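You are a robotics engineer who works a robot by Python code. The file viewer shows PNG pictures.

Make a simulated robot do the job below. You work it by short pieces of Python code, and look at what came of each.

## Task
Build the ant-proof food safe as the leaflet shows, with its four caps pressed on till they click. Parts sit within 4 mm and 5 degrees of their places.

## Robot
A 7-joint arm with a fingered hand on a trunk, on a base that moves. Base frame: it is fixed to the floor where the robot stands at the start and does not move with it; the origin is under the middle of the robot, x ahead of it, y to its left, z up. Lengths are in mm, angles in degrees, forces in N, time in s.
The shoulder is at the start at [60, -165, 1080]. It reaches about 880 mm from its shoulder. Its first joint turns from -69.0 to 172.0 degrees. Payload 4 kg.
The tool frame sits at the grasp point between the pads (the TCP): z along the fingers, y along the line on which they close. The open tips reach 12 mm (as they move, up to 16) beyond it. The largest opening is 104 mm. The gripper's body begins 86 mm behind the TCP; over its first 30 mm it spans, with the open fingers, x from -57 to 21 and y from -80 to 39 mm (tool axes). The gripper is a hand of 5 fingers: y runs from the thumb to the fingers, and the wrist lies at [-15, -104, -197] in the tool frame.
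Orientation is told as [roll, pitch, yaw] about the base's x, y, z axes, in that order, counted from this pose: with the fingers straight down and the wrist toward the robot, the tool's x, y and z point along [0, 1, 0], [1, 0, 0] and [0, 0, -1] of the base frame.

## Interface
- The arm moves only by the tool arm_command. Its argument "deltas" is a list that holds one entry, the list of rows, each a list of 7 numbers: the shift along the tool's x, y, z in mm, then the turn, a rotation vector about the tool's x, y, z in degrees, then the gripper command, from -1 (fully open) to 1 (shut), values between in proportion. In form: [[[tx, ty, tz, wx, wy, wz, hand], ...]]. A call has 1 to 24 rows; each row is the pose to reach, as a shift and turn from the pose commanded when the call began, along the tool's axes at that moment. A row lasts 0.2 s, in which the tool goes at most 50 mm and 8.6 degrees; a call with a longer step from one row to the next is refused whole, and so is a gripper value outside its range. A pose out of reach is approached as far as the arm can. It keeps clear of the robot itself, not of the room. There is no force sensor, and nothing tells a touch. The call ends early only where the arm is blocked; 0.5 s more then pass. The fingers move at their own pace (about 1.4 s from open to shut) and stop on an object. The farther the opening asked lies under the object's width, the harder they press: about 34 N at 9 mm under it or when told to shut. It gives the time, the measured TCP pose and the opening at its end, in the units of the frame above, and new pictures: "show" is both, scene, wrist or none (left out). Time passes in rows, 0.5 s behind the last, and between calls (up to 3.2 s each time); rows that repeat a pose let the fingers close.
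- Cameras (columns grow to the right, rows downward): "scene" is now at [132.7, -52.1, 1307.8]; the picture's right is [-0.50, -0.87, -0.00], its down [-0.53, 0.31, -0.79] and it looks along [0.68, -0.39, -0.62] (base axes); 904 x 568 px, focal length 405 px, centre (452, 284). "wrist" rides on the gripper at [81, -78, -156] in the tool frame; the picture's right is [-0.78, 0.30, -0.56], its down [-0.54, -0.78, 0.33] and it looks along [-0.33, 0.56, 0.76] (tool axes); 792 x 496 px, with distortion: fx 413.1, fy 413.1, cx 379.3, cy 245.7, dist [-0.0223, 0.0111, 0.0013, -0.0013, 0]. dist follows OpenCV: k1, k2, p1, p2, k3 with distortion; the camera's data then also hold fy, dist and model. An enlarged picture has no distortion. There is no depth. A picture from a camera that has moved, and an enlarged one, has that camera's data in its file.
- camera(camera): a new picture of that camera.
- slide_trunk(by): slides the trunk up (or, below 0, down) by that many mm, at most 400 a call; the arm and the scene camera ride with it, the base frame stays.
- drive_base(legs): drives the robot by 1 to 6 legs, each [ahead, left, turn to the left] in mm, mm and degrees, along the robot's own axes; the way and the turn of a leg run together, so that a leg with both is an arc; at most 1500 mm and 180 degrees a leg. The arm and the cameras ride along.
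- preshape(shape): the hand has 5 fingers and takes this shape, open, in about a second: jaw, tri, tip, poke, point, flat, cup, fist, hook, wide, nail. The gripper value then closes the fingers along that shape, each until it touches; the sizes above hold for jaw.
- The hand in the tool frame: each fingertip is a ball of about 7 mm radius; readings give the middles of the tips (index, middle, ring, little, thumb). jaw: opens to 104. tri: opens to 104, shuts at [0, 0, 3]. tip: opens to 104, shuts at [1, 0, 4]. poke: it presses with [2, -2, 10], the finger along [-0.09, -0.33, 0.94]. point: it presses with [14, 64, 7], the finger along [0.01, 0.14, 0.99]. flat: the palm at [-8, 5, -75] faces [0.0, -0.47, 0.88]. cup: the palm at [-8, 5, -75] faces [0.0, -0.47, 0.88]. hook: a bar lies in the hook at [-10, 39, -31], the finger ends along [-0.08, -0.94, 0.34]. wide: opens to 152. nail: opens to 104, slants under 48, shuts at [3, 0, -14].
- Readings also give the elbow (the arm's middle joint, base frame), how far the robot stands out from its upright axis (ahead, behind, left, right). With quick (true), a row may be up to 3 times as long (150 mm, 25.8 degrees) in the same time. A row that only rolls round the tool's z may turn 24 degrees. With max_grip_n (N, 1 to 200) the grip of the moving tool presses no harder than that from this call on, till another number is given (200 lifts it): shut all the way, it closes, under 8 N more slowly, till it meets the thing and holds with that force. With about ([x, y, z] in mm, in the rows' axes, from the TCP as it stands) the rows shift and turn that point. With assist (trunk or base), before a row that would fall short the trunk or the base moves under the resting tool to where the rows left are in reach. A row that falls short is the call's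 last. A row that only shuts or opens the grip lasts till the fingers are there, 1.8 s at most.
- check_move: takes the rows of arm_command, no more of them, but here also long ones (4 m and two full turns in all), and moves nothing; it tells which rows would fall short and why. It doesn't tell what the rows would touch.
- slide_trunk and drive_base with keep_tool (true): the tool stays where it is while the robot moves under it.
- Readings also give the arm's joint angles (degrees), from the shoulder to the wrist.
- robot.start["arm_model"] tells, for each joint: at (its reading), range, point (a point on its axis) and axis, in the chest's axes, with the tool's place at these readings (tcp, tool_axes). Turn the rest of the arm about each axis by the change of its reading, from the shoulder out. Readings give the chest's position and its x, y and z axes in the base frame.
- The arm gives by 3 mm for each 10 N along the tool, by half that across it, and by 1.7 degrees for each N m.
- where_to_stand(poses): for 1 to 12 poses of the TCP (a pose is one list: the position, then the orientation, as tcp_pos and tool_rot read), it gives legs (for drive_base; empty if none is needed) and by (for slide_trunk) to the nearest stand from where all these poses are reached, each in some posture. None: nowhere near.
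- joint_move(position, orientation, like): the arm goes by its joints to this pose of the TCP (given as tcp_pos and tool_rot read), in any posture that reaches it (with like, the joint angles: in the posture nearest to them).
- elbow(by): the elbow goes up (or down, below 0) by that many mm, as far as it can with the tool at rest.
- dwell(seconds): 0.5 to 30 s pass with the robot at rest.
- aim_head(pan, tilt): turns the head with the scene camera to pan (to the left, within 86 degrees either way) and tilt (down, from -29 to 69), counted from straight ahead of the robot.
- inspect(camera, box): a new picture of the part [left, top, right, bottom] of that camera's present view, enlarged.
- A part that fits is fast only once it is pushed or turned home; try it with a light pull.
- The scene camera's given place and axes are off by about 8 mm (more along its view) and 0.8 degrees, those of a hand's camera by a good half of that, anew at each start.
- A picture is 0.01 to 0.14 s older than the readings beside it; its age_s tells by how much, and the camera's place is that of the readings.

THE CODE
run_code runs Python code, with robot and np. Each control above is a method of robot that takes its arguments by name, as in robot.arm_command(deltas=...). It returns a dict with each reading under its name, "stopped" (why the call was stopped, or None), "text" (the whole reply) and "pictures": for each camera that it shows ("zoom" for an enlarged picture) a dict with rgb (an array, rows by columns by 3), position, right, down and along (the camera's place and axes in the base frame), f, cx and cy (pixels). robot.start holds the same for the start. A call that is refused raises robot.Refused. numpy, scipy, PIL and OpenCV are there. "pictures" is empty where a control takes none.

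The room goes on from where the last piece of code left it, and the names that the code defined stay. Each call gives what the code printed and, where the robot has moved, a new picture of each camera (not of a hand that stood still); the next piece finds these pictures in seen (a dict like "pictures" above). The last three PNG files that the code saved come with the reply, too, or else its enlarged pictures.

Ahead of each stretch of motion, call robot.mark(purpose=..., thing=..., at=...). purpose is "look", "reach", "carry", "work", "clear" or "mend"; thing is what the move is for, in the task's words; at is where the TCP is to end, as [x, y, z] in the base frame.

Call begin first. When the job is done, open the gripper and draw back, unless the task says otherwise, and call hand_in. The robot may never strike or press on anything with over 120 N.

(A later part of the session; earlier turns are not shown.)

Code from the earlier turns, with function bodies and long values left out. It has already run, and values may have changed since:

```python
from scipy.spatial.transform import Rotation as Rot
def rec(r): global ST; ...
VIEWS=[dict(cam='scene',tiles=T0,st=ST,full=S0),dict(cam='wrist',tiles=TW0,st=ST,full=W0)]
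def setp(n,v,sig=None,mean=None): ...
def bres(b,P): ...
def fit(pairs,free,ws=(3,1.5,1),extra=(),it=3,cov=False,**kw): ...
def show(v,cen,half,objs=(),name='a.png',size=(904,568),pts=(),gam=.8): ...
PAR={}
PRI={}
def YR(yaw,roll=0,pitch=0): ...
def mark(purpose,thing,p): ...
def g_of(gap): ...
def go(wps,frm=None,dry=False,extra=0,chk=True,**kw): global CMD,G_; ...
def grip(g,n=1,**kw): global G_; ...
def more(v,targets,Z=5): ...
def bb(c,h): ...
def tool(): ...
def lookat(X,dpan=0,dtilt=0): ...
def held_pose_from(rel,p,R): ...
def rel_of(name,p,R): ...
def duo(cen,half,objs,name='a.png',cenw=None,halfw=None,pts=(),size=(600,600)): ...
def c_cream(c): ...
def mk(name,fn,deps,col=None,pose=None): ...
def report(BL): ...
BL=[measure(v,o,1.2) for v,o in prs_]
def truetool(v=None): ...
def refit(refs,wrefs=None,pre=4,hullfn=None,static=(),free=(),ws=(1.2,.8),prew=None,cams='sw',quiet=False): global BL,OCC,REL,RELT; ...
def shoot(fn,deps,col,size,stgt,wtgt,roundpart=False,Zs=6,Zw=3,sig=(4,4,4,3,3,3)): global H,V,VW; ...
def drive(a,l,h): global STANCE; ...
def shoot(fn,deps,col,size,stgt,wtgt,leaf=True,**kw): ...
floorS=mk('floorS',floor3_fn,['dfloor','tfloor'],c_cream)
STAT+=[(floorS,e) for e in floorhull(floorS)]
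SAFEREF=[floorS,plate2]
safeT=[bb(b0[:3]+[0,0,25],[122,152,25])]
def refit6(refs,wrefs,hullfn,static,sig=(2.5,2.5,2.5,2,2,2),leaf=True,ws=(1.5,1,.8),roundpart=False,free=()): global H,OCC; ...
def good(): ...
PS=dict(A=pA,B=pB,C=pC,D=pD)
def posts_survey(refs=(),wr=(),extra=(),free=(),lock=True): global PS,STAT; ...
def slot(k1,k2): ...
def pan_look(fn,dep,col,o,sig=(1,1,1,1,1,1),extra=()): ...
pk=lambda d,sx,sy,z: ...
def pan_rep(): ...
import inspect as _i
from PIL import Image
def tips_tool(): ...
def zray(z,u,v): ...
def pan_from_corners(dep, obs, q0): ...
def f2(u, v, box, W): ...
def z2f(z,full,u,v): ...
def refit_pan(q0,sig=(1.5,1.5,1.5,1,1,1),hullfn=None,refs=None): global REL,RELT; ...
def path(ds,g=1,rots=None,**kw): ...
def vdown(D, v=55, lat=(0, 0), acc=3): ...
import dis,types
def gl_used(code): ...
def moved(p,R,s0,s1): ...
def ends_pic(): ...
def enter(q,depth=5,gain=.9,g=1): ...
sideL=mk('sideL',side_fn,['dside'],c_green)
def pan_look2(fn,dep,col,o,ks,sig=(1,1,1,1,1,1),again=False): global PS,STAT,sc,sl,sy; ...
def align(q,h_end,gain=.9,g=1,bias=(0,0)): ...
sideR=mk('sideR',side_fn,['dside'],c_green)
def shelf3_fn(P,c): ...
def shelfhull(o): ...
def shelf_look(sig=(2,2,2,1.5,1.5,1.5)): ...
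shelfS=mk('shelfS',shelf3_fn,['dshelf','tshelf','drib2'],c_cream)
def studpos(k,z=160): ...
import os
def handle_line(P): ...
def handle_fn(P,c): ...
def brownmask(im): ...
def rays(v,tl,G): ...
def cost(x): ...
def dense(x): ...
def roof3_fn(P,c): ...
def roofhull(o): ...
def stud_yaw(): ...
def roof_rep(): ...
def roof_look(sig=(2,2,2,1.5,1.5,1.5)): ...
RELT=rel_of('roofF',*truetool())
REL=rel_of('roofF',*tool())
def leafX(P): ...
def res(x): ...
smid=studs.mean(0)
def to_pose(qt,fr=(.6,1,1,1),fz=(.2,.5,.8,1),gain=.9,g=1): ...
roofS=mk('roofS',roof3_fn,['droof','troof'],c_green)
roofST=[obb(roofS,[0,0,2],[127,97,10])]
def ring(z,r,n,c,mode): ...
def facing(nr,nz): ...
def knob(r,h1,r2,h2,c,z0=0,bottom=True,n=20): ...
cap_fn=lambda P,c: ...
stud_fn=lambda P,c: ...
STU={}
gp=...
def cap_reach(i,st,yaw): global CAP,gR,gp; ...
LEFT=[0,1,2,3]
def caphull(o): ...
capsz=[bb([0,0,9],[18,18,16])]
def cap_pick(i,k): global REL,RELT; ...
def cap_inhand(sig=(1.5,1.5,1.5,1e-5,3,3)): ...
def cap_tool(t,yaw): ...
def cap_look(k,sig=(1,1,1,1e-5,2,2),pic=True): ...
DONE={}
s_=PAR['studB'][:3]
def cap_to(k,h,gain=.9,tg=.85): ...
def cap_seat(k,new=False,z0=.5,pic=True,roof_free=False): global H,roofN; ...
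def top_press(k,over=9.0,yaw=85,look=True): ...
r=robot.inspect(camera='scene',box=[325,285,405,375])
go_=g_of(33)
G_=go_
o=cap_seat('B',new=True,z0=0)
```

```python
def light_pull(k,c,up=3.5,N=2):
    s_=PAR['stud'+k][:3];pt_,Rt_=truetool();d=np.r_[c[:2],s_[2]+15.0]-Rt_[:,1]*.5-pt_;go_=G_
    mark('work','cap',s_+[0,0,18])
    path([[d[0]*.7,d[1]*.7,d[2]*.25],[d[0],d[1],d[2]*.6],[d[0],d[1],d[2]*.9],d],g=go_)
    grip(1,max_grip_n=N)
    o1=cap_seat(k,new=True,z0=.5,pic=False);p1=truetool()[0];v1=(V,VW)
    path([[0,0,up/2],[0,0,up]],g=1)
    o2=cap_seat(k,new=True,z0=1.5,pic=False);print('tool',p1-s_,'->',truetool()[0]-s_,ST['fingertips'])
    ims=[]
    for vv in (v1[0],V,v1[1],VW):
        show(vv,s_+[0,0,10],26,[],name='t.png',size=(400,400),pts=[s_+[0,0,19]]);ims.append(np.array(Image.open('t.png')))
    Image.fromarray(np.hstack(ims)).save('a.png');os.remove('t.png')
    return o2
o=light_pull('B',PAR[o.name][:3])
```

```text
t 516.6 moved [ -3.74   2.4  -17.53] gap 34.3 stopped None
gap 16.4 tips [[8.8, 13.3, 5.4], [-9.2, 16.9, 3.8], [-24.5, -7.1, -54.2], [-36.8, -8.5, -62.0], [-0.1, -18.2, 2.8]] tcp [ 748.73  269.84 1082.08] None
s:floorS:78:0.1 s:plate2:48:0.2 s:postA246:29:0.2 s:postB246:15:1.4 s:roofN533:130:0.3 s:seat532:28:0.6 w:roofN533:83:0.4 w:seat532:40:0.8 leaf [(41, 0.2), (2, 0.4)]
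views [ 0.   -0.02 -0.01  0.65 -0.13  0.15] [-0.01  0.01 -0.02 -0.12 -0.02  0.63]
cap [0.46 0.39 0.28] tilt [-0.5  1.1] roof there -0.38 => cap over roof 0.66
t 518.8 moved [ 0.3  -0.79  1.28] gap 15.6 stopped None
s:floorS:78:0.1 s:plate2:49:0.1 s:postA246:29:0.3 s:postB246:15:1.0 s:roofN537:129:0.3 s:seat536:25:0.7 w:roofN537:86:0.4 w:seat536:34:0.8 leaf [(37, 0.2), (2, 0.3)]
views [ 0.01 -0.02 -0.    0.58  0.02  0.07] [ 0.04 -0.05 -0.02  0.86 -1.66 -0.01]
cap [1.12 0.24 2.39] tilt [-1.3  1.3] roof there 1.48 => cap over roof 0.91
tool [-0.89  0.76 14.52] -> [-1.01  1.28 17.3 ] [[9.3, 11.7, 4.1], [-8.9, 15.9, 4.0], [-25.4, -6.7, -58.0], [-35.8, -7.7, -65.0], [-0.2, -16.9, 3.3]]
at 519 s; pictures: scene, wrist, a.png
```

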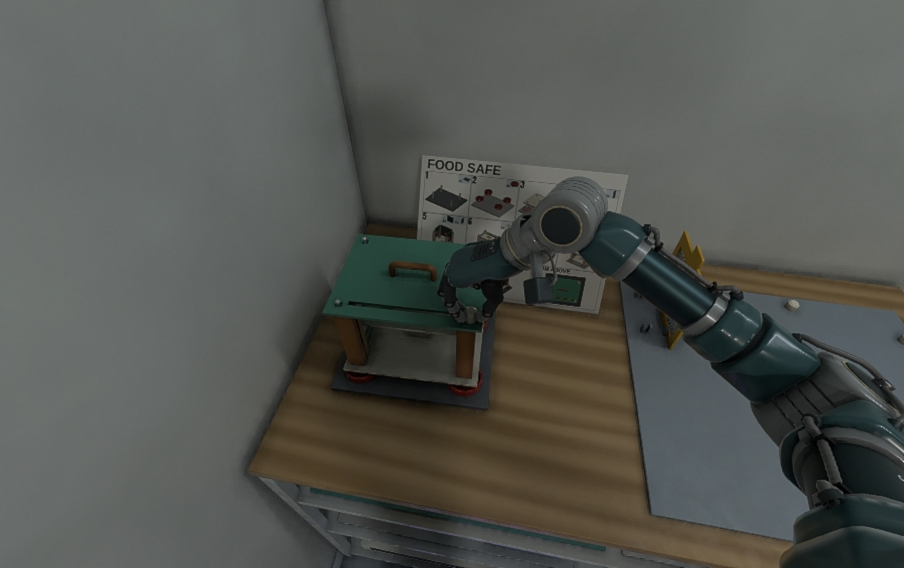

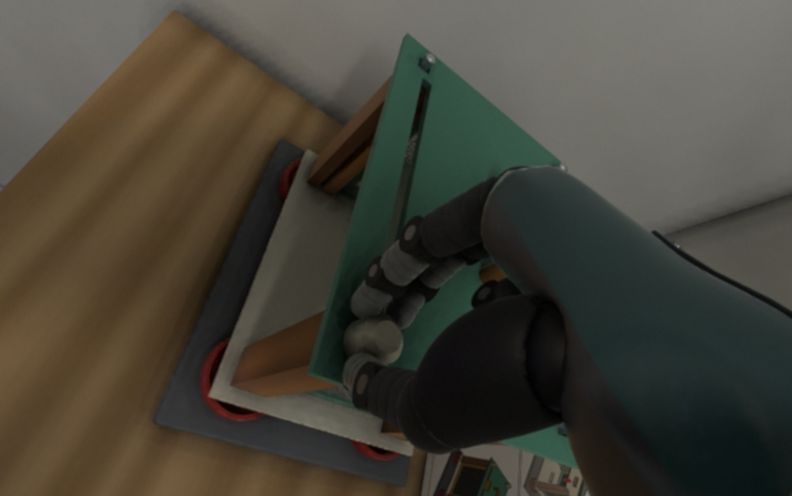

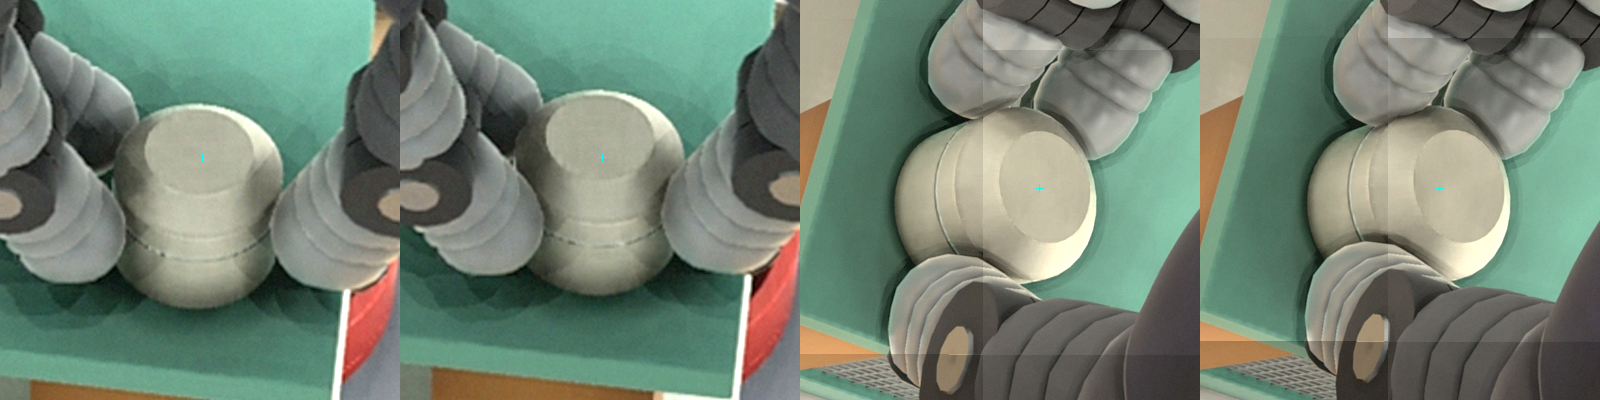

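```python
def cap_leave(k,nxt,yaw):
    go_=g_of(35)
    path([[0,0,-2.5],[0,0,-4.6],[0,0,-4.6],[0,0,-4.2],[0,0,-4]],g=[1,1,go_,go_,go_],max_grip_n=2)
    p,R=tool();mark('clear','cap',nxt)
    go([dict(p=p+[0,0,45],R=R,v=80,g=go_),dict(p=nxt,R=YR(yaw),v=170,g=go_)],max_grip_n=8)
    o=cap_seat(k,new=True,z0=.5,pic=False);DONE[k]=o;print(PAR[roofN.name])
    STAT.extend([(o,e) for e in caphull(o)]);return o
o=cap_leave('B',[760,130,1140],40)
posts_survey(refs=[roofN],extra=roofST)
show(V,smid+[-30,-30,-70],190,[PS['A'],PS['B'],roofN,o,floorS],name='a.png',size=(1000,800))
```

```text
t 521.1 moved [ 0.71  1.77 -2.84] gap 34.1 stopped None
t 524.1 tcp [ 758.44  129.67 1140.78] err [-1.56 -0.33  0.78] rot err [ 0.31  0.03 -0.  ] gap 35.3 q [41, 69, -35, 126, 67, -71, 24] elb z 1256.5
s:floorS:73:0.1 s:plate2:52:0.2 s:postA246:29:0.2 s:postB246:15:0.2 s:roofN541:177:0.4 s:seat540:50:0.7 w:roofN541:82:0.5 w:seat540:53:1.0 leaf [(66, 0.2), (39, 0.2)]
views [ 0.01  0.   -0.01  0.1  -0.06  0.33] [ 0.08 -0.04 -0.12  1.01  0.83  0.72]
cap [0.78 0.   0.21] tilt [-0.1 -0. ] roof there 0.0 => cap over roof 0.21
[ 820.51  376.6  1066.91  -87.86   -0.16    0.04]
s:floorS:73:0.1 s:plate2:52:0.2 s:postA292:29:0.1 s:postB292:15:0.1 s:roofN541:159:0.4 leaf [(66, 0.2), (39, 0.2)]
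views [ 0.01  0.01 -0.01  0.05 -0.02  0.37] [ 0.07 -0.01 -0.11  0.81  0.6   0.95]
A foot [ 0.26 -0.04] top [0.47 0.08] yaw 0.12 z 901.06
B foot [ 0.39 -0.19] top [ 0.3  -0.14] yaw -0.41 z 901.08
C foot [ 0.02 -0.25] top [ 0.24 -0.21] yaw -1.03 z 901.07
D foot [0.65 0.09] top [0.44 0.16] yaw 0.15 z 901.07
at 524 s; pictures: scene, wrist, a.png
```

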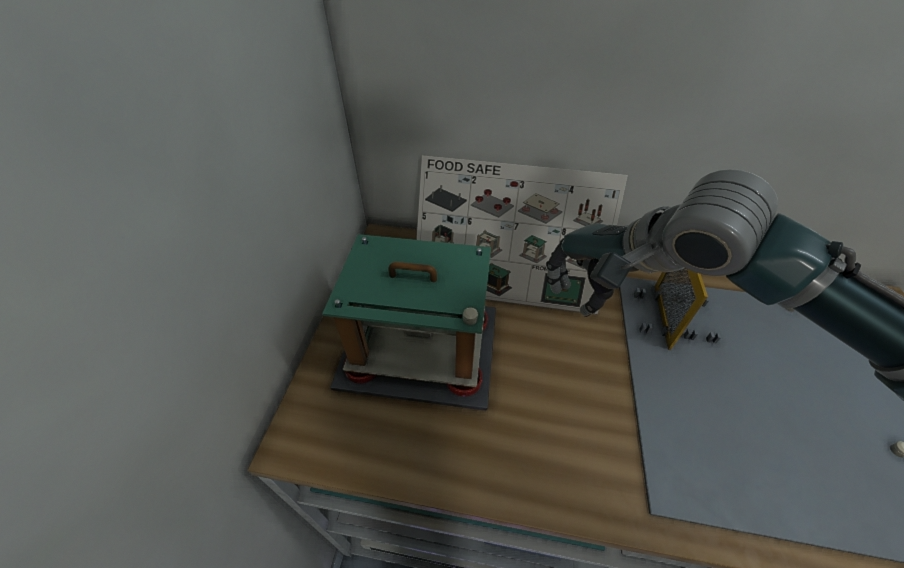

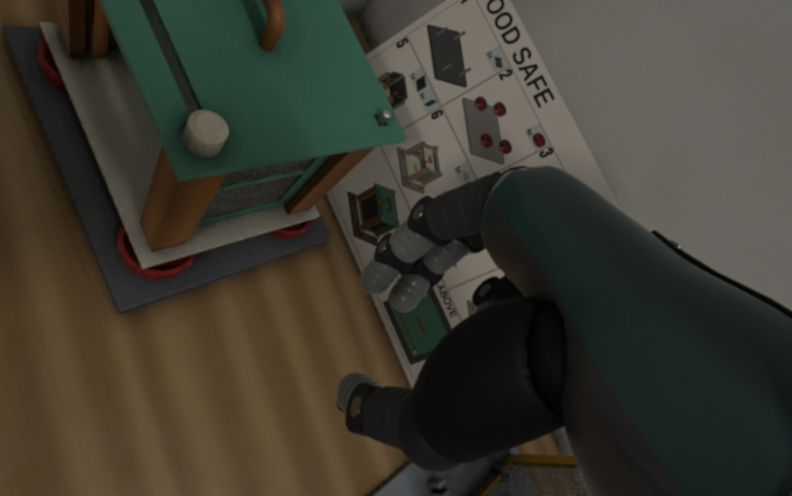

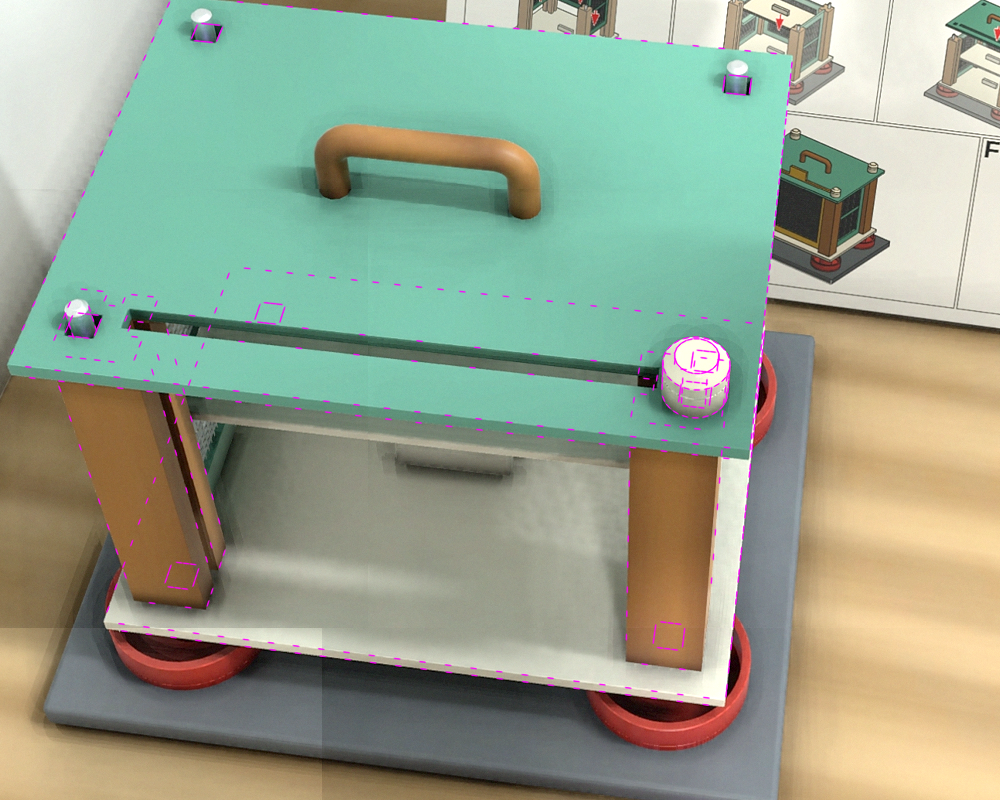

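```python
def roof_update():
    setp('roofS',PAR[roofN.name],[.6,.6,.15,.25,.1,.1])
    ks=[k for k in 'ABCD' if k not in DONE];old={k:PAR['stud'+k].copy() for k in ks}
    for k in ks: PRI['stud'+k]=(old[k].copy(),np.array([.4,.4,1e-3,1e-5,1e-5,1e-5]))
    if ks: fit([(V,STU[k]) for k in ks],['stud'+k for k in ks],ws=(1.5,1,.7))
    print({k:(PAR['stud'+k]-old[k])[:2].round(2) for k in ks})
roof_update()
cap_reach(1,(240,-200,2),30)
```

```text
{'A': array([-0.1 ,  0.02]), 'C': array([ 0.  , -0.11]), 'D': array([-0.12, -0.14])}
robot T [ 238.8 -201.2] 2.1 chest [ 242.26 -208.06 1347.1 ] tcp T [ 719.22 -389.63 1140.6 ] rot [ 0.2 -0.2  3.7] yawT 27.2 gap 35.3 q [ 41.  68. -35. 126.  66. -71.  24.] elbow [ 422. -673. 1254.] t 527.2 None
s:cap2:41:0.2 s:cap1:56:0.3 s:door:83:0.5 leaf [(83, 0.2)]
views [-0.01 -0.03 -0.03  0.05 -0.49  0.5 ] [0. 0. 0. 0. 0. 0.]
cap moved [-0.05 -0.01  0.02]
t 531.8 tcp [ 759.02 -483.46  893.58] err [ 2.3  -1.05 -0.27] rot err [0.06 0.1  0.08] gap 35.4 q [20, 63, -43, 93, 68, -36, -9] elb z 1196.3
s:cap2:43:0.3 s:cap3:40:0.4 s:cap1:53:0.7 s:door:83:0.6 w:cap1:54:0.8 leaf [(83, 0.2)]
views [-0.   -0.02 -0.01  0.09 -0.17  0.5 ] [ 0.04  0.09 -0.01 -0.55  0.52  0.38]
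grip point in hand [ 2.19 -1.3  21.14] [ 0.02 -0.04  0.08] [[9.6, 23.9, 3.5], [-9.0, 24.3, 3.9], [-25.4, -7.3, -56.6], [-35.6, -6.7, -61.8], [0.7, -25.6, 3.5]]
at 532 s; pictures: scene, wrist, a.png
```

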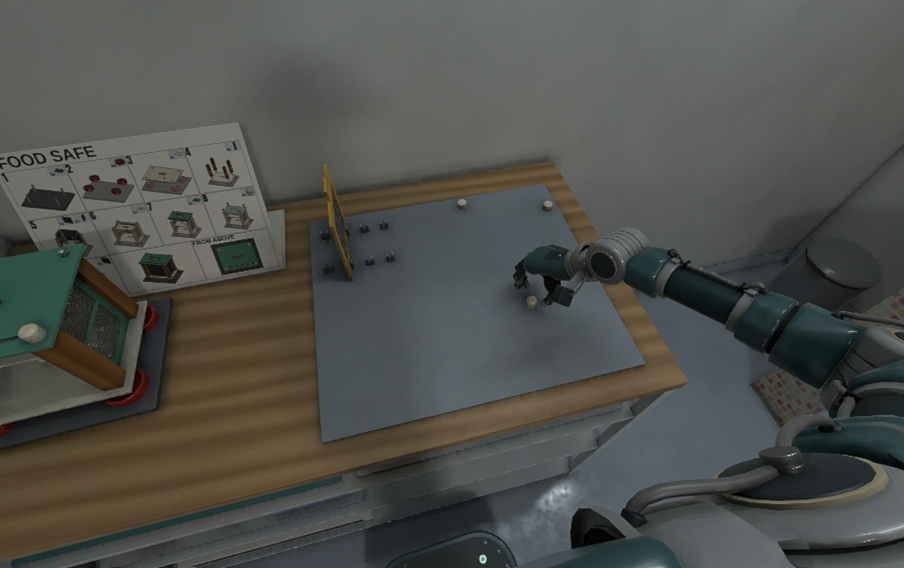

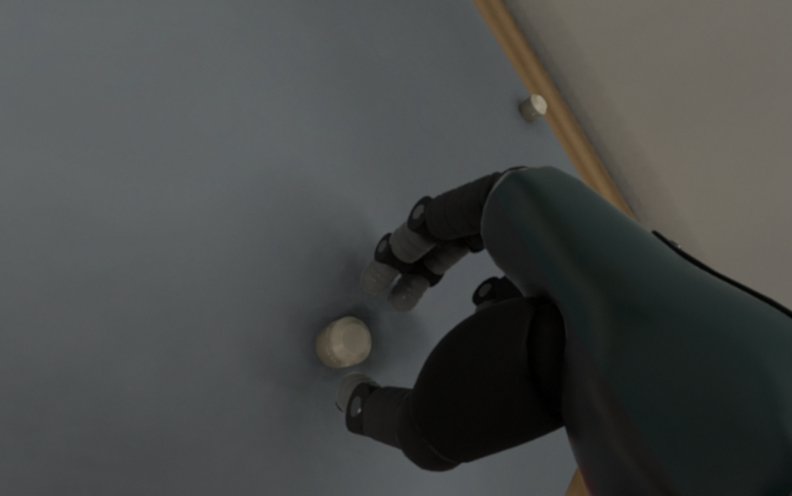

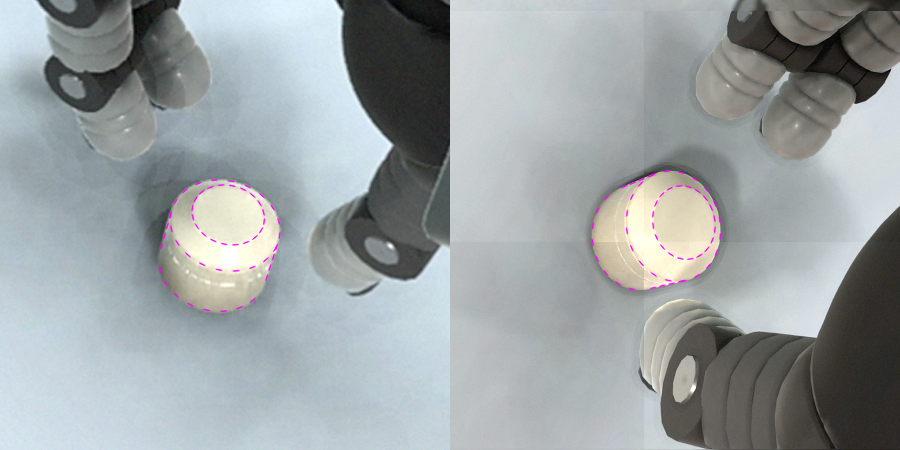

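```python
def cap_pick(i,k,N=6):
    global REL,RELT
    pt_,Rt_=truetool();d=gp-pt_
    path([[d[0]*.6,d[1]*.6,d[2]*.25],[d[0],d[1],d[2]*.6],[d[0],d[1],d[2]*.9],d],g=g_of(35))
    grip(1,max_grip_n=N)
    LEFT.remove(i)
    Rw,t=CAP.RT();RELT=(Rt_.T@Rw,Rt_.T@(t-gp));REL=RELT
    mark('carry','cap',PAR['stud'+k][:3]+[0,0,15])
    path(vdown(38,70),g=1);print(ST['fingertips'],ST['finger_gap'])
    return cap_inhand((1.2,1.2,1.2,1e-5,2.5,2.5))
q=cap_pick(1,'A')
```

```text
t 532.9 moved [ -2.96   0.88 -20.67] gap 35.4 stopped None
gap 17.2 tips [[9.1, 12.7, 3.7], [-8.3, 13.9, 4.8], [-24.8, -7.2, -57.2], [-35.6, -7.2, -63.3], [1.0, -16.0, 3.5]] tcp [ 756.3  -482.68  873.2 ] None
t 535.7 moved [ 0.24  1.04 38.44] gap 15.2 stopped None
[[8.8, 12.8, 3.8], [-7.8, 14.1, 4.0], [-24.5, -5.4, -65.0], [-37.5, -5.7, -69.5], [1.0, -16.0, 3.5]] 15.2
views [-0.02 -0.02 -0.01  0.12 -0.52  0.46] [0. 0. 0. 0. 0. 0.]
search [-1.    0.46 -0.93  0.    3.03 -3.45] 0.5
s:cap2:43:0.3 s:cap3:39:0.3 s:door:84:0.5 s:h98:37:0.5 w:h98:37:0.7 leaf [(83, 0.2)]
views [-0.02 -0.02 -0.01  0.1  -0.52  0.45] [ 0.03  0.02  0.01  0.61 -0.1   0.57]
part [ 757.23 -480.8   896.05   -0.03    1.47    2.4 ] sd [0.78 0.53 1.28 0.   0.33 0.38] in hand [ 0.98  0.34 15.58] moved [ 0.99 -0.66  2.28] [1.37 2.38 0.  ]
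at 536 s; pictures: scene, wrist, a.png
```

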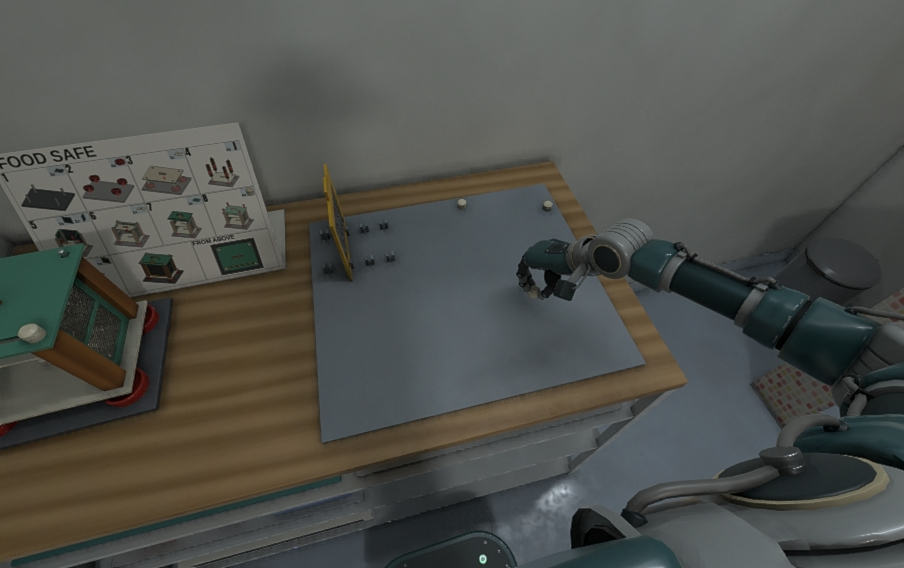

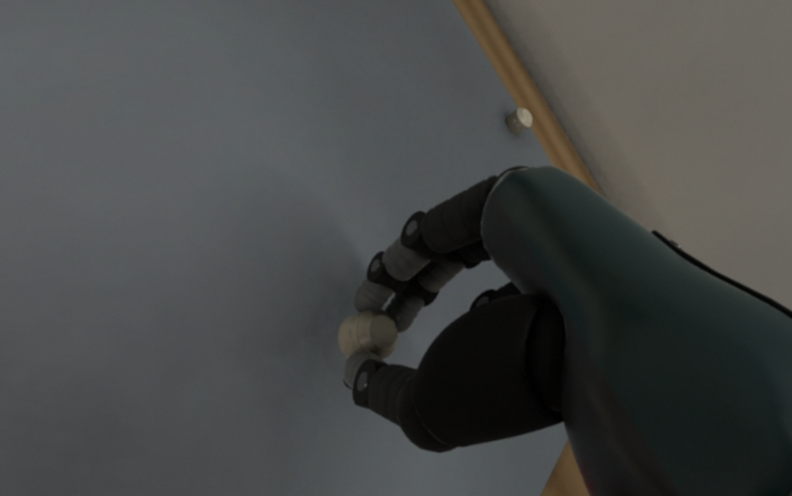

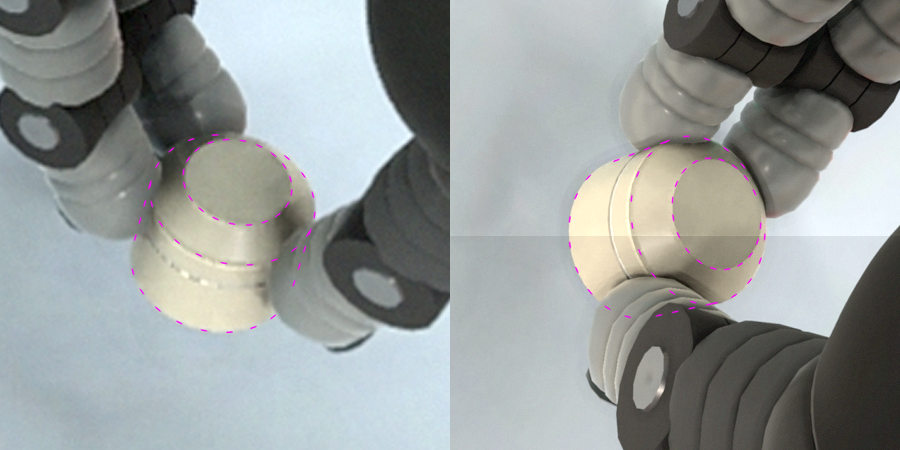

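```python
def cap_look(k,sig=(1,1,1,1e-5,2,2),pic=True):
    s_=PAR['stud'+k][:3]
    others=[STU[j] for j in 'ABCD' if j not in DONE]
    shoot(cap_fn,['dcap'],c_cream,capsz,safeT+roofST+[bb(s_+[0,0,5],[20,20,12])],[bb(s_+[0,0,5],[28,28,12])],Zs=6,Zw=5,roundpart=True)
    more(VW,roofST,2.2)
    q=refit6(SAFEREF+[PS['A'],PS['B'],roofS]+others,[roofS,STU[k]],caphull,STAT,sig,roundpart=True)
    R,t=H.RT();print('cap - stud foot',(t-s_).round(2),'tilt',np.degrees(R[:2,2]).round(1),'gap',ST['finger_gap'])
    if pic: duo(s_+[0,0,15],30,[H,STU[k],roofS],cenw=s_+[0,0,15],halfw=30,size=(500,500))
    return q
drive(250,300,15);lookat([810,400,1050]);print(ST['fingertips'],ST['finger_gap'])
s_=PAR['studA'][:3]
if ST['finger_gap']>9:
    p,R=tool();print(p)
    go([dict(p=[785,min(p[1],150),1060],R=YR(58),v=170),dict(p=[748,215,1140],R=YR(70),v=170),dict(cap_tool(s_+[0,0,52],88),v=150),dict(cap_tool(s_+[0,0,19],88),v=45)])
    q=cap_look('A',(1.5,1.5,1.5,1e-5,3,3))
```

```text
robot T [254.5 282.9] 14.8 chest [ 256.65  275.71 1347.8 ] tcp T [818.43 118.25 912.9 ] rot [ 0.1  0.  19.1] yawT 42.6 gap 15.6 q [ 21.  64. -42.  96.  67. -38.  -6.] elbow [ 499. -136. 1203.] t 539.0 None
[[8.8, 12.8, 3.8], [-7.8, 14.1, 4.0], [-24.6, -4.5, -64.4], [-37.3, -5.5, -70.4], [-2.0, -15.8, 3.7]] 15.6
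[817.25 119.49 910.25]
t 545.2 tcp [ 741.76  477.29 1103.23] err [ 0.04 -0.79  1.62] rot err [-0.23 -0.14  0.08] gap 15.6 q [58, 25, -56, 100, 69, -74, -13] elb z 1188.6
views [ 0.03  0.   -0.    0.47  0.27  0.07] [ 0.11 -0.15  0.07  0.47 -1.37 -1.41]
search [ 0.72  0.17 -0.48 -0.   -0.75 -0.61] 0.56
s:floorS:56:0.4 s:plate2:40:0.2 s:postA292:28:0.2 s:postB292:13:0.1 s:roofS:101:0.5 s:studA:10:0.2 w:roofS:27:0.9 w:studA:1:0.6 s:h99:36:0.6 w:h99:27:1.3 leaf [(27, 0.2)]
views [ 0.03  0.   -0.    0.47  0.26  0.06] [-0.05 -0.07 -0.03 -0.25 -0.97 -0.89]
part [ 739.41  478.05 1090.85   58.07   -1.3    -1.29] sd [0.3  0.19 0.4  0.   0.38 0.38] in hand [ 1.82  0.47 13.02] moved [ 0.85  0.13 -2.56] [-0.81 -1.64 -0.05]
cap - stud foot [-2.64 -1.4  23.8 ] tilt [-1.8 -0.4] gap 15.6
at 545 s; pictures: scene, wrist, a.png
```

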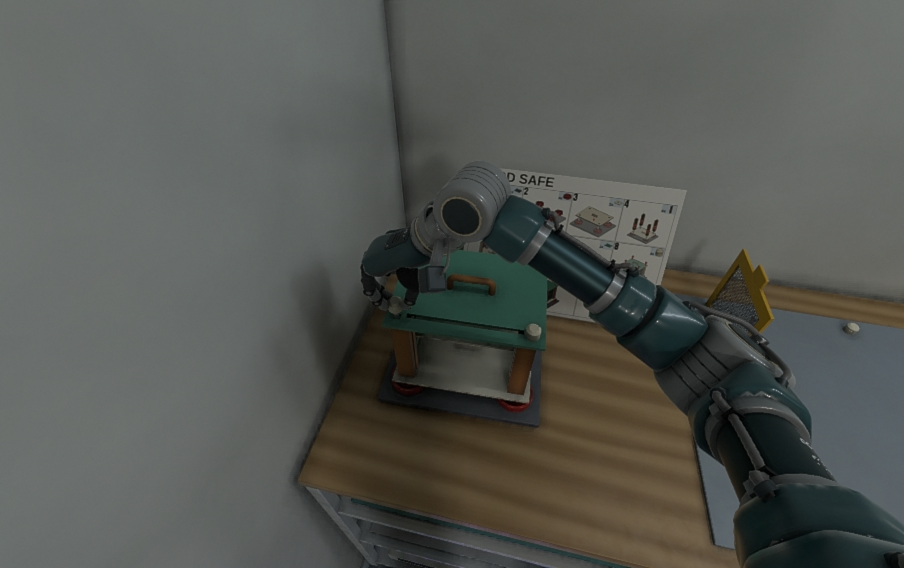

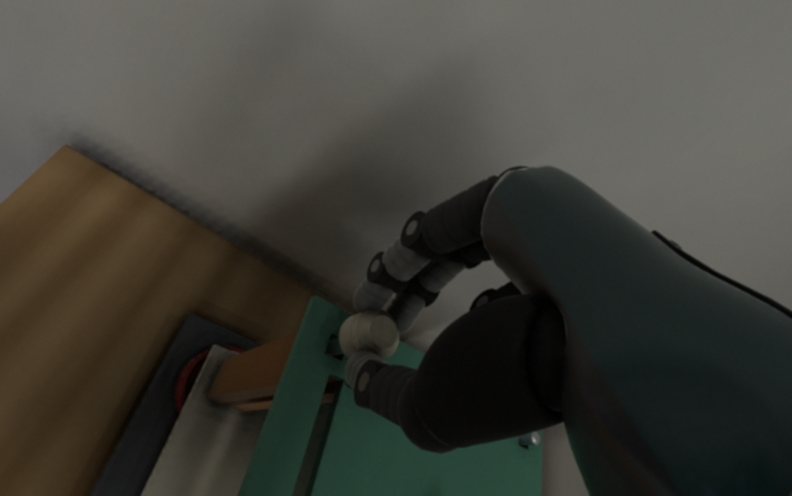

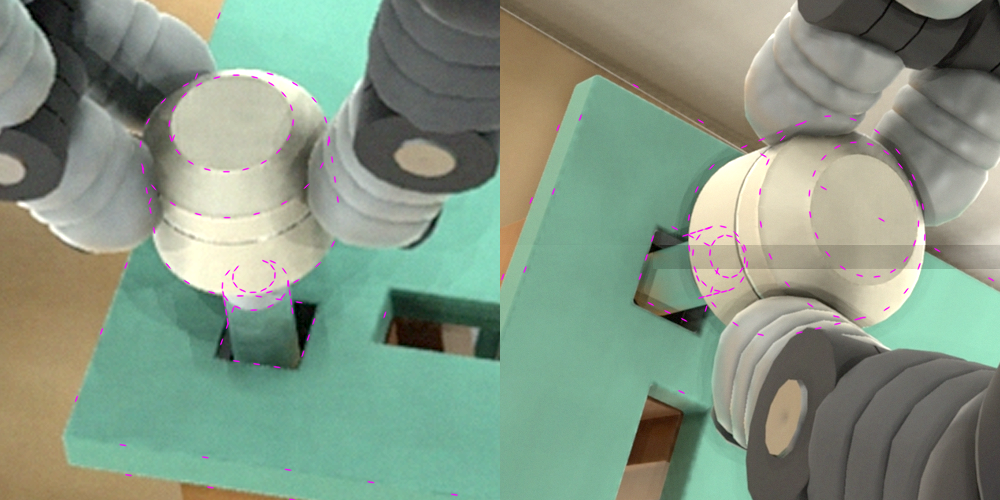

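```python
def cap_refit(k,starts=((0,0,0),(1.2,0,-1.6),(2.4,.5,-3),(1,-1,-1.5)),pic=True):
    global REL,RELT
    s_=PAR['stud'+k][:3];qa=PAR[H.name].copy();best=None
    others=[STU[j] for j in 'ABCD' if j not in DONE]
    import io,contextlib
    for d in starts:
        x=qa.copy();x[:3]+=d;x[4:]*=.5;setp(H.name,x,[4,4,4,1e-5,3,3]);PAR['v%d'%VW['id']]=np.zeros(6)
        REL=rel_of(H.name,*tool());RELT=rel_of(H.name,*truetool())
        with contextlib.redirect_stdout(io.StringIO()):
            q=refit6(SAFEREF+[PS['A'],PS['B'],roofS]+others,[roofS,STU[k]],caphull,STAT,(.7,.7,.7,1e-5,1.5,1.5),roundpart=True)
        rs=[b['fn'](PAR) for b in BL if b.get('o') is H];sc_=sum(np.exp(-r**2/2).sum() for r in rs)
        print((H.RT()[1]-s_).round(2),np.degrees(H.RT()[0][:2,2]).round(1),'hand',RELT[1].round(1),[(len(r),np.median(abs(r)).round(2)) for r in rs],'score %.1f'%sc_)
        if best is None or sc_>best[0]: best=(sc_,{n:PAR[n].copy() for n in(H.name,'v%d'%V['id'],'v%d'%VW['id'])},REL,RELT)
    PAR.update(best[1]);REL,RELT=best[2:];R,t=H.RT();print('cap - stud foot',(t-s_).round(2),'tilt',np.degrees(R[:2,2]).round(1))
    if pic: duo(s_+[0,0,15],30,[H,STU[k],roofS],cenw=s_+[0,0,15],halfw=30,size=(500,500))
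    return PAR[H.name]
q=cap_refit('A')
```

```text
Traceback (most recent call last):
  File "code206", line 17, in <module>
    q=cap_refit('A')
  File "code206", line 11, in cap_refit
    rs=[b['fn'](PAR) for b in BL if b.get('o') is H];sc_=sum(np.exp(-r**2/2).sum() for r in rs)
        ~^^^^^^
KeyError: 'fn'
at 545 s; pictures: none, as the robot has not moved
```

```python
b=[b for b in BL if b.get('o') is H][0];print({k:(type(v).__name__,getattr(v,'shape',None)) for k,v in b.items()})
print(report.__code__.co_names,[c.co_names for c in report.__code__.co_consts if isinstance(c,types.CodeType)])
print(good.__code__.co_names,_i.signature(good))
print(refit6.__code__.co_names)
```

```text
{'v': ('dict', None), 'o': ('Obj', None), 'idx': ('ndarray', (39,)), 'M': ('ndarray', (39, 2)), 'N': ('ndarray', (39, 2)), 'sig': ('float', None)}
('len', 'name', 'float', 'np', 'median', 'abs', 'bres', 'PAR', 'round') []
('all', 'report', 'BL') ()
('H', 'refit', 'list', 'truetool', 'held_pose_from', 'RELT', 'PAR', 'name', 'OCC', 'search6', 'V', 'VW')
at 545 s; pictures: none, as the robot has not moved
```

```python
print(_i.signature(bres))
def cap_refit(k,starts=((0,0,0),(1.2,0,-1.6),(2.4,.5,-3),(1,-1,-1.5)),pic=True):
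    global REL,RELT
    s_=PAR['stud'+k][:3];qa=PAR[H.name].copy();best=None
    others=[STU[j] for j in 'ABCD' if j not in DONE]
    import io,contextlib
    for d in starts:
        x=qa.copy();x[:3]+=d;x[4:]*=.5;setp(H.name,x,[4,4,4,1e-5,3,3]);PAR['v%d'%VW['id']]=np.zeros(6)
        REL=rel_of(H.name,*tool());RELT=rel_of(H.name,*truetool())
        with contextlib.redirect_stdout(io.StringIO()):
            q=refit6(SAFEREF+[PS['A'],PS['B'],roofS]+others,[roofS,STU[k]],caphull,STAT,(.7,.7,.7,1e-5,1.5,1.5),roundpart=True)
        rs=[bres(b,PAR) for b in BL if b.get('o') is H];sc_=sum(np.exp(-r**2/2).sum() for r in rs)
        print((H.RT()[1]-s_).round(2),np.degrees(H.RT()[0][:2,2]).round(1),'hand',RELT[1].round(1),[(len(r),np.median(abs(r)).round(2)) for r in rs],'score %.1f'%sc_)
        if best is None or sc_>best[0]: best=(sc_,{n:PAR[n].copy() for n in(H.name,'v%d'%V['id'],'v%d'%VW['id'])},REL,RELT)
    PAR.update(best[1]);REL,RELT=best[2:];R,t=H.RT();print('cap - stud foot',(t-s_).round(2),'tilt',np.degrees(R[:2,2]).round(1))
    if pic: duo(s_+[0,0,15],30,[H,STU[k],roofS],cenw=s_+[0,0,15],halfw=30,size=(500,500))
    return PAR[H.name]
q=cap_refit('A')
```

```text
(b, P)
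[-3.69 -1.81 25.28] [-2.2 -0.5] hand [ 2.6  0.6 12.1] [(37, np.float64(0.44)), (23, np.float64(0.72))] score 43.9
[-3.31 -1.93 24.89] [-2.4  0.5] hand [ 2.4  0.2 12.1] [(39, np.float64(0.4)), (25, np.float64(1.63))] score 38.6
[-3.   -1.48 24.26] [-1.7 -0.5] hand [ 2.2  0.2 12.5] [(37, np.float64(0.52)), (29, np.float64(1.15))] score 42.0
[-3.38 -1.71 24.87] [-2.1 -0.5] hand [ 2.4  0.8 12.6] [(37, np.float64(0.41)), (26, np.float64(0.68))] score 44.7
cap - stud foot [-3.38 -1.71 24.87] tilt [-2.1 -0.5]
at 545 s; pictures: a.png
```

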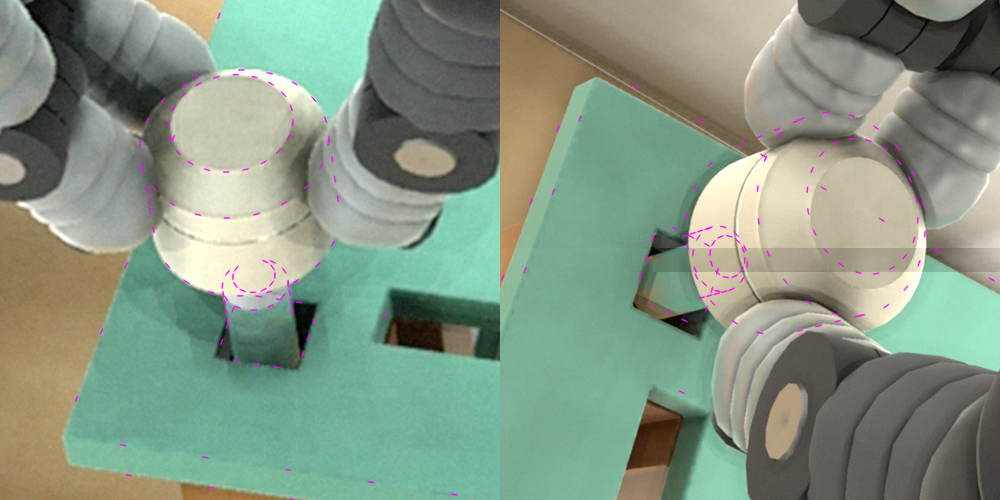

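```python
vprev=VIEWS[VW['id']-2];print(vprev['cam'],vprev['st']['time'])
CREL=rel_of('h98',*truetool(vprev));print(CREL)
def cap_kin(k,new=True,pic=True):
    """cap = tool pose (corrected by the hand camera on the roof) + fixed in-hand pose"""
    global H,REL,RELT
    s_=PAR['stud'+k][:3]
    if new:
        shoot(None,None,None,None,safeT+roofST+[bb(s_+[0,0,15],[22,22,24])],[bb(s_+[0,0,12],[28,28,22])],Zs=6,Zw=5);more(VW,roofST,2.5)
    n='hk%d'%len(PAR);setp(n,held_pose_from(CREL,*tool()),[1e-3]*6);o=mk(n,cap_fn,['dcap'],c_cream);H=None
    PAR['v%d'%VW['id']]=np.zeros(6);others=[STU[j] for j in 'ABCD' if j not in DONE]
    refit(SAFEREF+[PS['A'],PS['B'],roofS]+others,[roofS]+others+SAFEREF+[PS['A'],PS['B']],static=STAT+[(o,e) for e in caphull(o)],pre=2.5)
    setp(n,held_pose_from(CREL,*truetool()),[.7,.7,.7,1e-5,1e-5,1e-5]);H=o;t0=o.RT()[1].copy()
    fit([(V,o)],[n],ws=(1.2,.8))
    RELT=rel_of(n,*truetool());REL=rel_of(n,*tool())
    R,t=o.RT();print('by hand',(t0-s_).round(2),'with head camera',(t-s_).round(2),'tilt',np.degrees(R[:2,2]).round(1),'gap',ST['finger_gap'])
    if pic: duo(s_+[0,0,15],30,[o,STU[k],roofS],cenw=s_+[0,0,15],halfw=30,size=(500,500))
    return PAR[n]
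q=cap_kin('A',new=False)
```

```text
wrist 535.7
(array([[-0.5 ,  0.86, -0.04],
       [ 0.86,  0.5 ,  0.02],
       [ 0.04, -0.02, -1.  ]]), array([ 0.98,  0.34, 15.58]))
s:floorS:56:0.4 s:plate2:40:0.2 s:postA292:28:0.2 s:postB292:13:0.1 s:roofS:101:0.5 s:studA:8:0.2 w:roofS:36:0.9 w:studA:1:0.6 w:studD:3:0.2 w:floorS:13:1.1 w:plate2:10:0.1 w:postA292:22:0.3 leaf [(27, 0.2)]
views [ 0.02  0.01 -0.    0.44  0.26  0.07] [ 0.22 -0.05  0.   -0.03 -0.83 -1.12]
by hand [-1.9  -0.87 21.7 ] with head camera [-1.58 -0.83 21.84] tilt [-0.   0.1] gap 15.6
at 545 s; pictures: a.png
```

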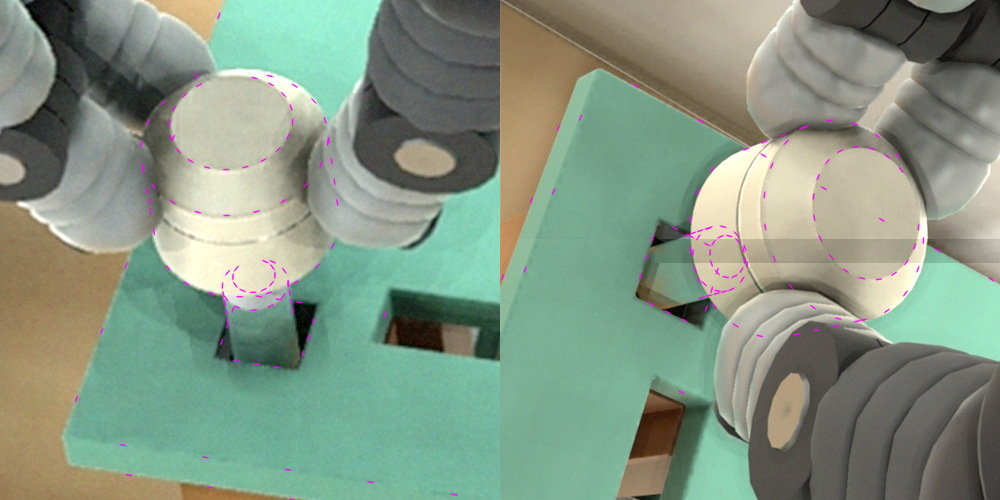

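```python
cap_to('A',12.3,tg=0)
q=cap_kin('A')
```

```text
t 546.6 moved [ -0.19   1.05 -10.56] gap 15.6 stopped None
s:floorS:56:0.4 s:plate2:40:0.2 s:postA292:29:0.1 s:postB292:12:0.1 s:roofS:89:0.5 w:roofS:32:0.8 w:studD:16:0.7 w:floorS:17:1.0 w:plate2:10:0.2 w:postA292:23:0.4 leaf [(33, 0.2)]
views [ 0.03  0.   -0.    0.35  0.31  0.07] [ 0.17  0.08  0.    0.6  -1.37 -1.53]
by hand [-1.67  0.51 12.2 ] with head camera [-1.3   0.53 12.34] tilt [-0.1  0.1] gap 15.6
at 547 s; pictures: scene, wrist, a.png
```

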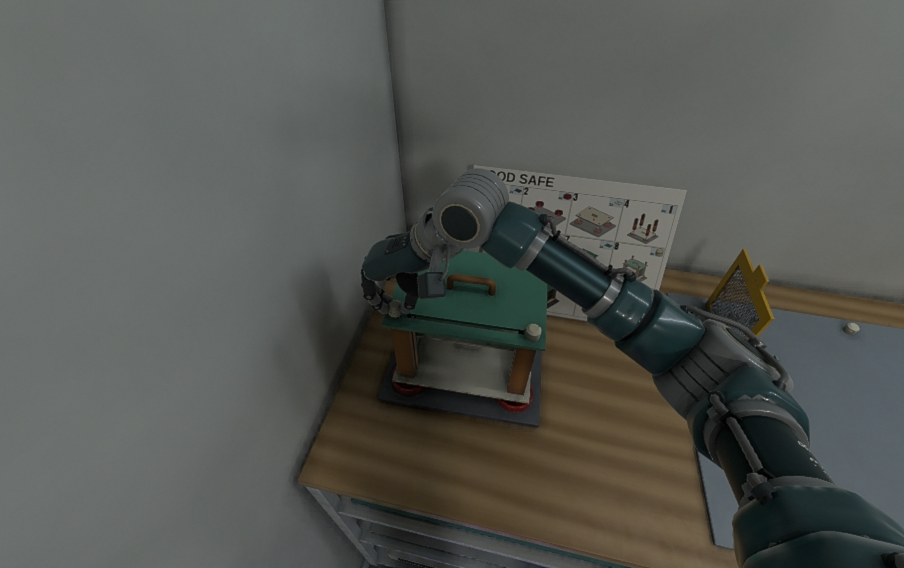

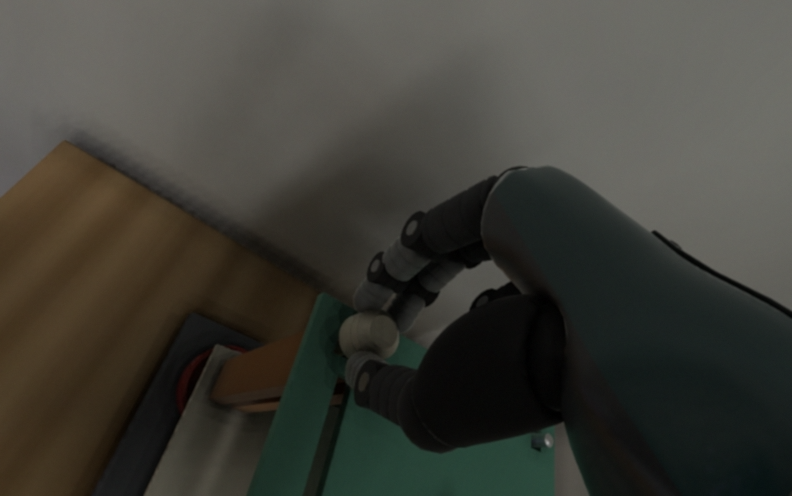

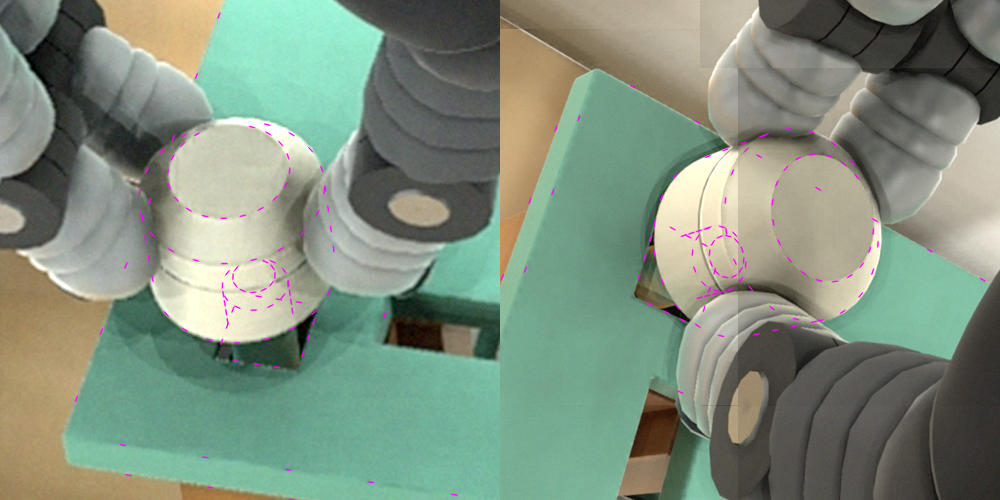

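```python
path([[1.1,-.4,-.8],[1.3,-.45,-2.5],[1.3,-.45,-5],[1.3,-.45,-7.5],[1.3,-.45,-9.3]])
q=cap_kin('A')
```

```text
t 547.8 moved [ 1.42  0.35 -9.74] gap 15.6 stopped None
s:floorS:56:0.3 s:plate2:40:0.2 s:postA292:29:0.2 s:postB292:13:0.1 s:roofS:76:0.6 s:studC:4:2.1 w:roofS:30:1.1 w:studD:17:0.5 w:floorS:19:1.2 w:plate2:10:0.1 w:postA292:22:0.4 leaf [(38, 0.2)]
views [ 0.05 -0.   -0.02  0.35  0.63  0.08] [ 0.04  0.11 -0.07  0.83 -0.61 -1.4 ]
by hand [0.67 0.06 2.27] with head camera [ 1.28 -0.02  2.63] tilt [-0.1  0.1] gap 15.6
at 548 s; pictures: scene, wrist, a.png
```

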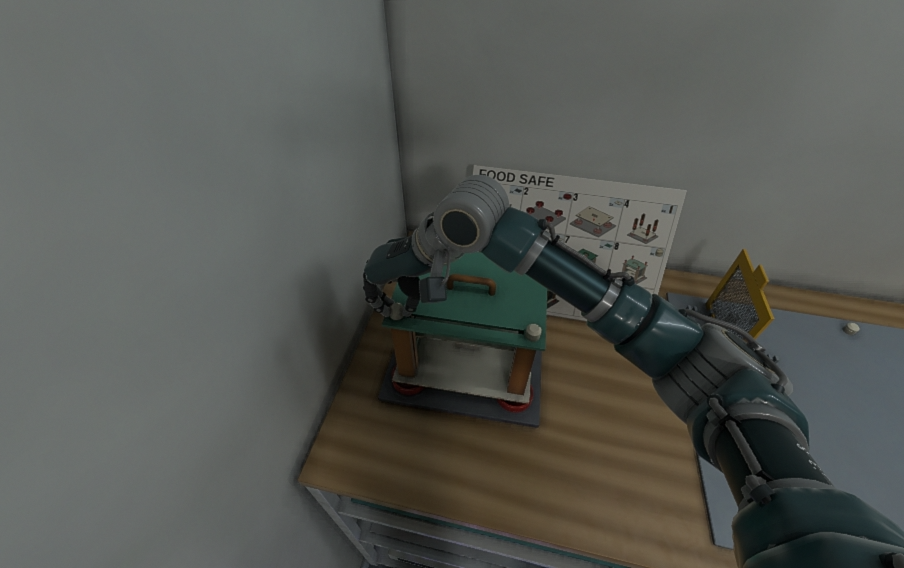

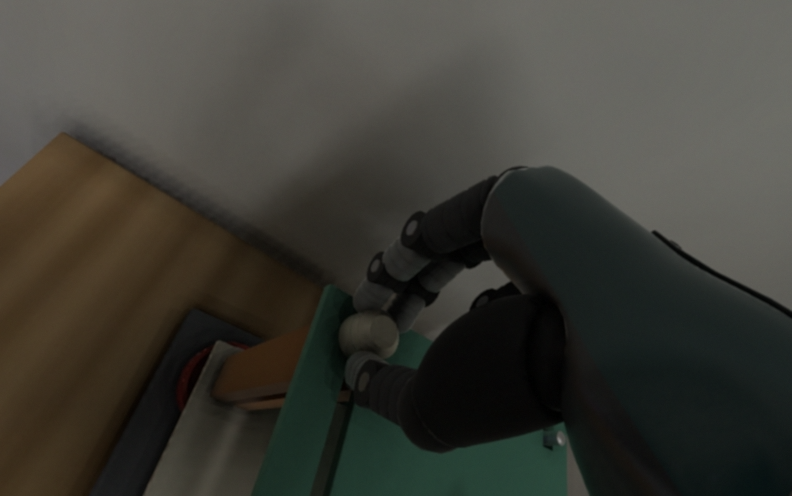

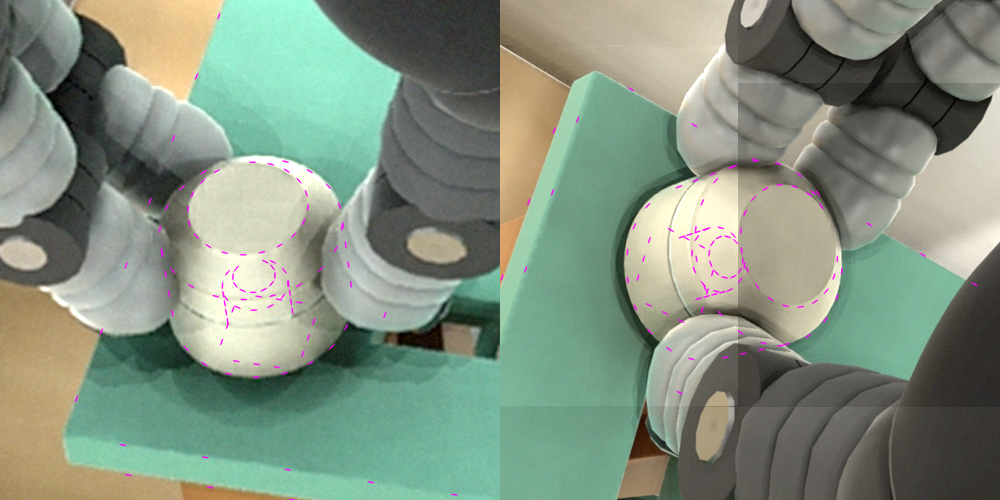

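```python
def press_home(k,yaw=None,zc=20.5):
    global G_
    s_=PAR['stud'+k][:3];pt_,Rt_=truetool()
    yaw=np.degrees(np.arctan2(Rt_[1,1],Rt_[0,1])) if yaw is None else yaw;Rg=YR(yaw)
    dR=Rot.from_matrix(Rg@Rt_.T).as_rotvec(degrees=True);d=s_-Rg@[0,1.0,0]-pt_;h0=-d[2];go_=g_of(29)
    mark('work','cap',s_+[0,0,29])
    L=[(0,h0,go_),(0,h0+4,go_),(.5,h0+13,go_),(1,38,go_),(1,38.5,go_),(1,38.5,1),(1,35,1),(1,31,1),(1,27.5,1),(1,24,1),(1,zc,1),(1,zc,1)]
    path([[d[0]*f,d[1]*f,z-h0] for f,z,g in L],g=[g for f,z,g in L],rots=[dR*f for f,z,g in L],max_grip_n=20);G_=1
    shoot(None,None,None,None,safeT+roofST+[bb(s_+[0,0,15],[22,22,24])],[bb(s_+[0,0,12],[28,28,22])],Zs=6,Zw=5);more(VW,roofST,2.5)
    refit(SAFEREF+[PS['A'],PS['B'],roofS],[roofS],static=STAT,pre=2.5)
    e=truetool()[0]-s_;print('tool - stud',e.round(2),'about %.0f N'%((e[2]-zc)/.3),ST['fingertips'])
    duo(s_+[0,0,15],30,[roofS],cenw=s_+[0,0,15],halfw=30,size=(450,450))
press_home('A')
```

```text
t 552.7 moved [-1.35 -0.93 10.57] gap 0.2 stopped None
s:floorS:56:1.3 s:plate2:41:0.4 s:postA292:27:1.9 s:postB292:16:2.4 s:roofS:71:2.0 w:roofS:27:0.9 leaf [(32, 0.2)]
views [ 0.26  0.01 -0.05  0.29  3.96  0.45] [-0.07 -0.04  0.1  -1.2   0.81 -2.24]
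tool - stud [-1.78 -4.11 27.09] about 22 N [[10.2, 3.1, 3.7], [-8.6, -2.9, 1.9], [-24.6, -5.6, -60.2], [-37.8, -6.7, -65.9], [0.8, -2.4, 2.4]]
at 553 s; pictures: scene, wrist, a.png
```

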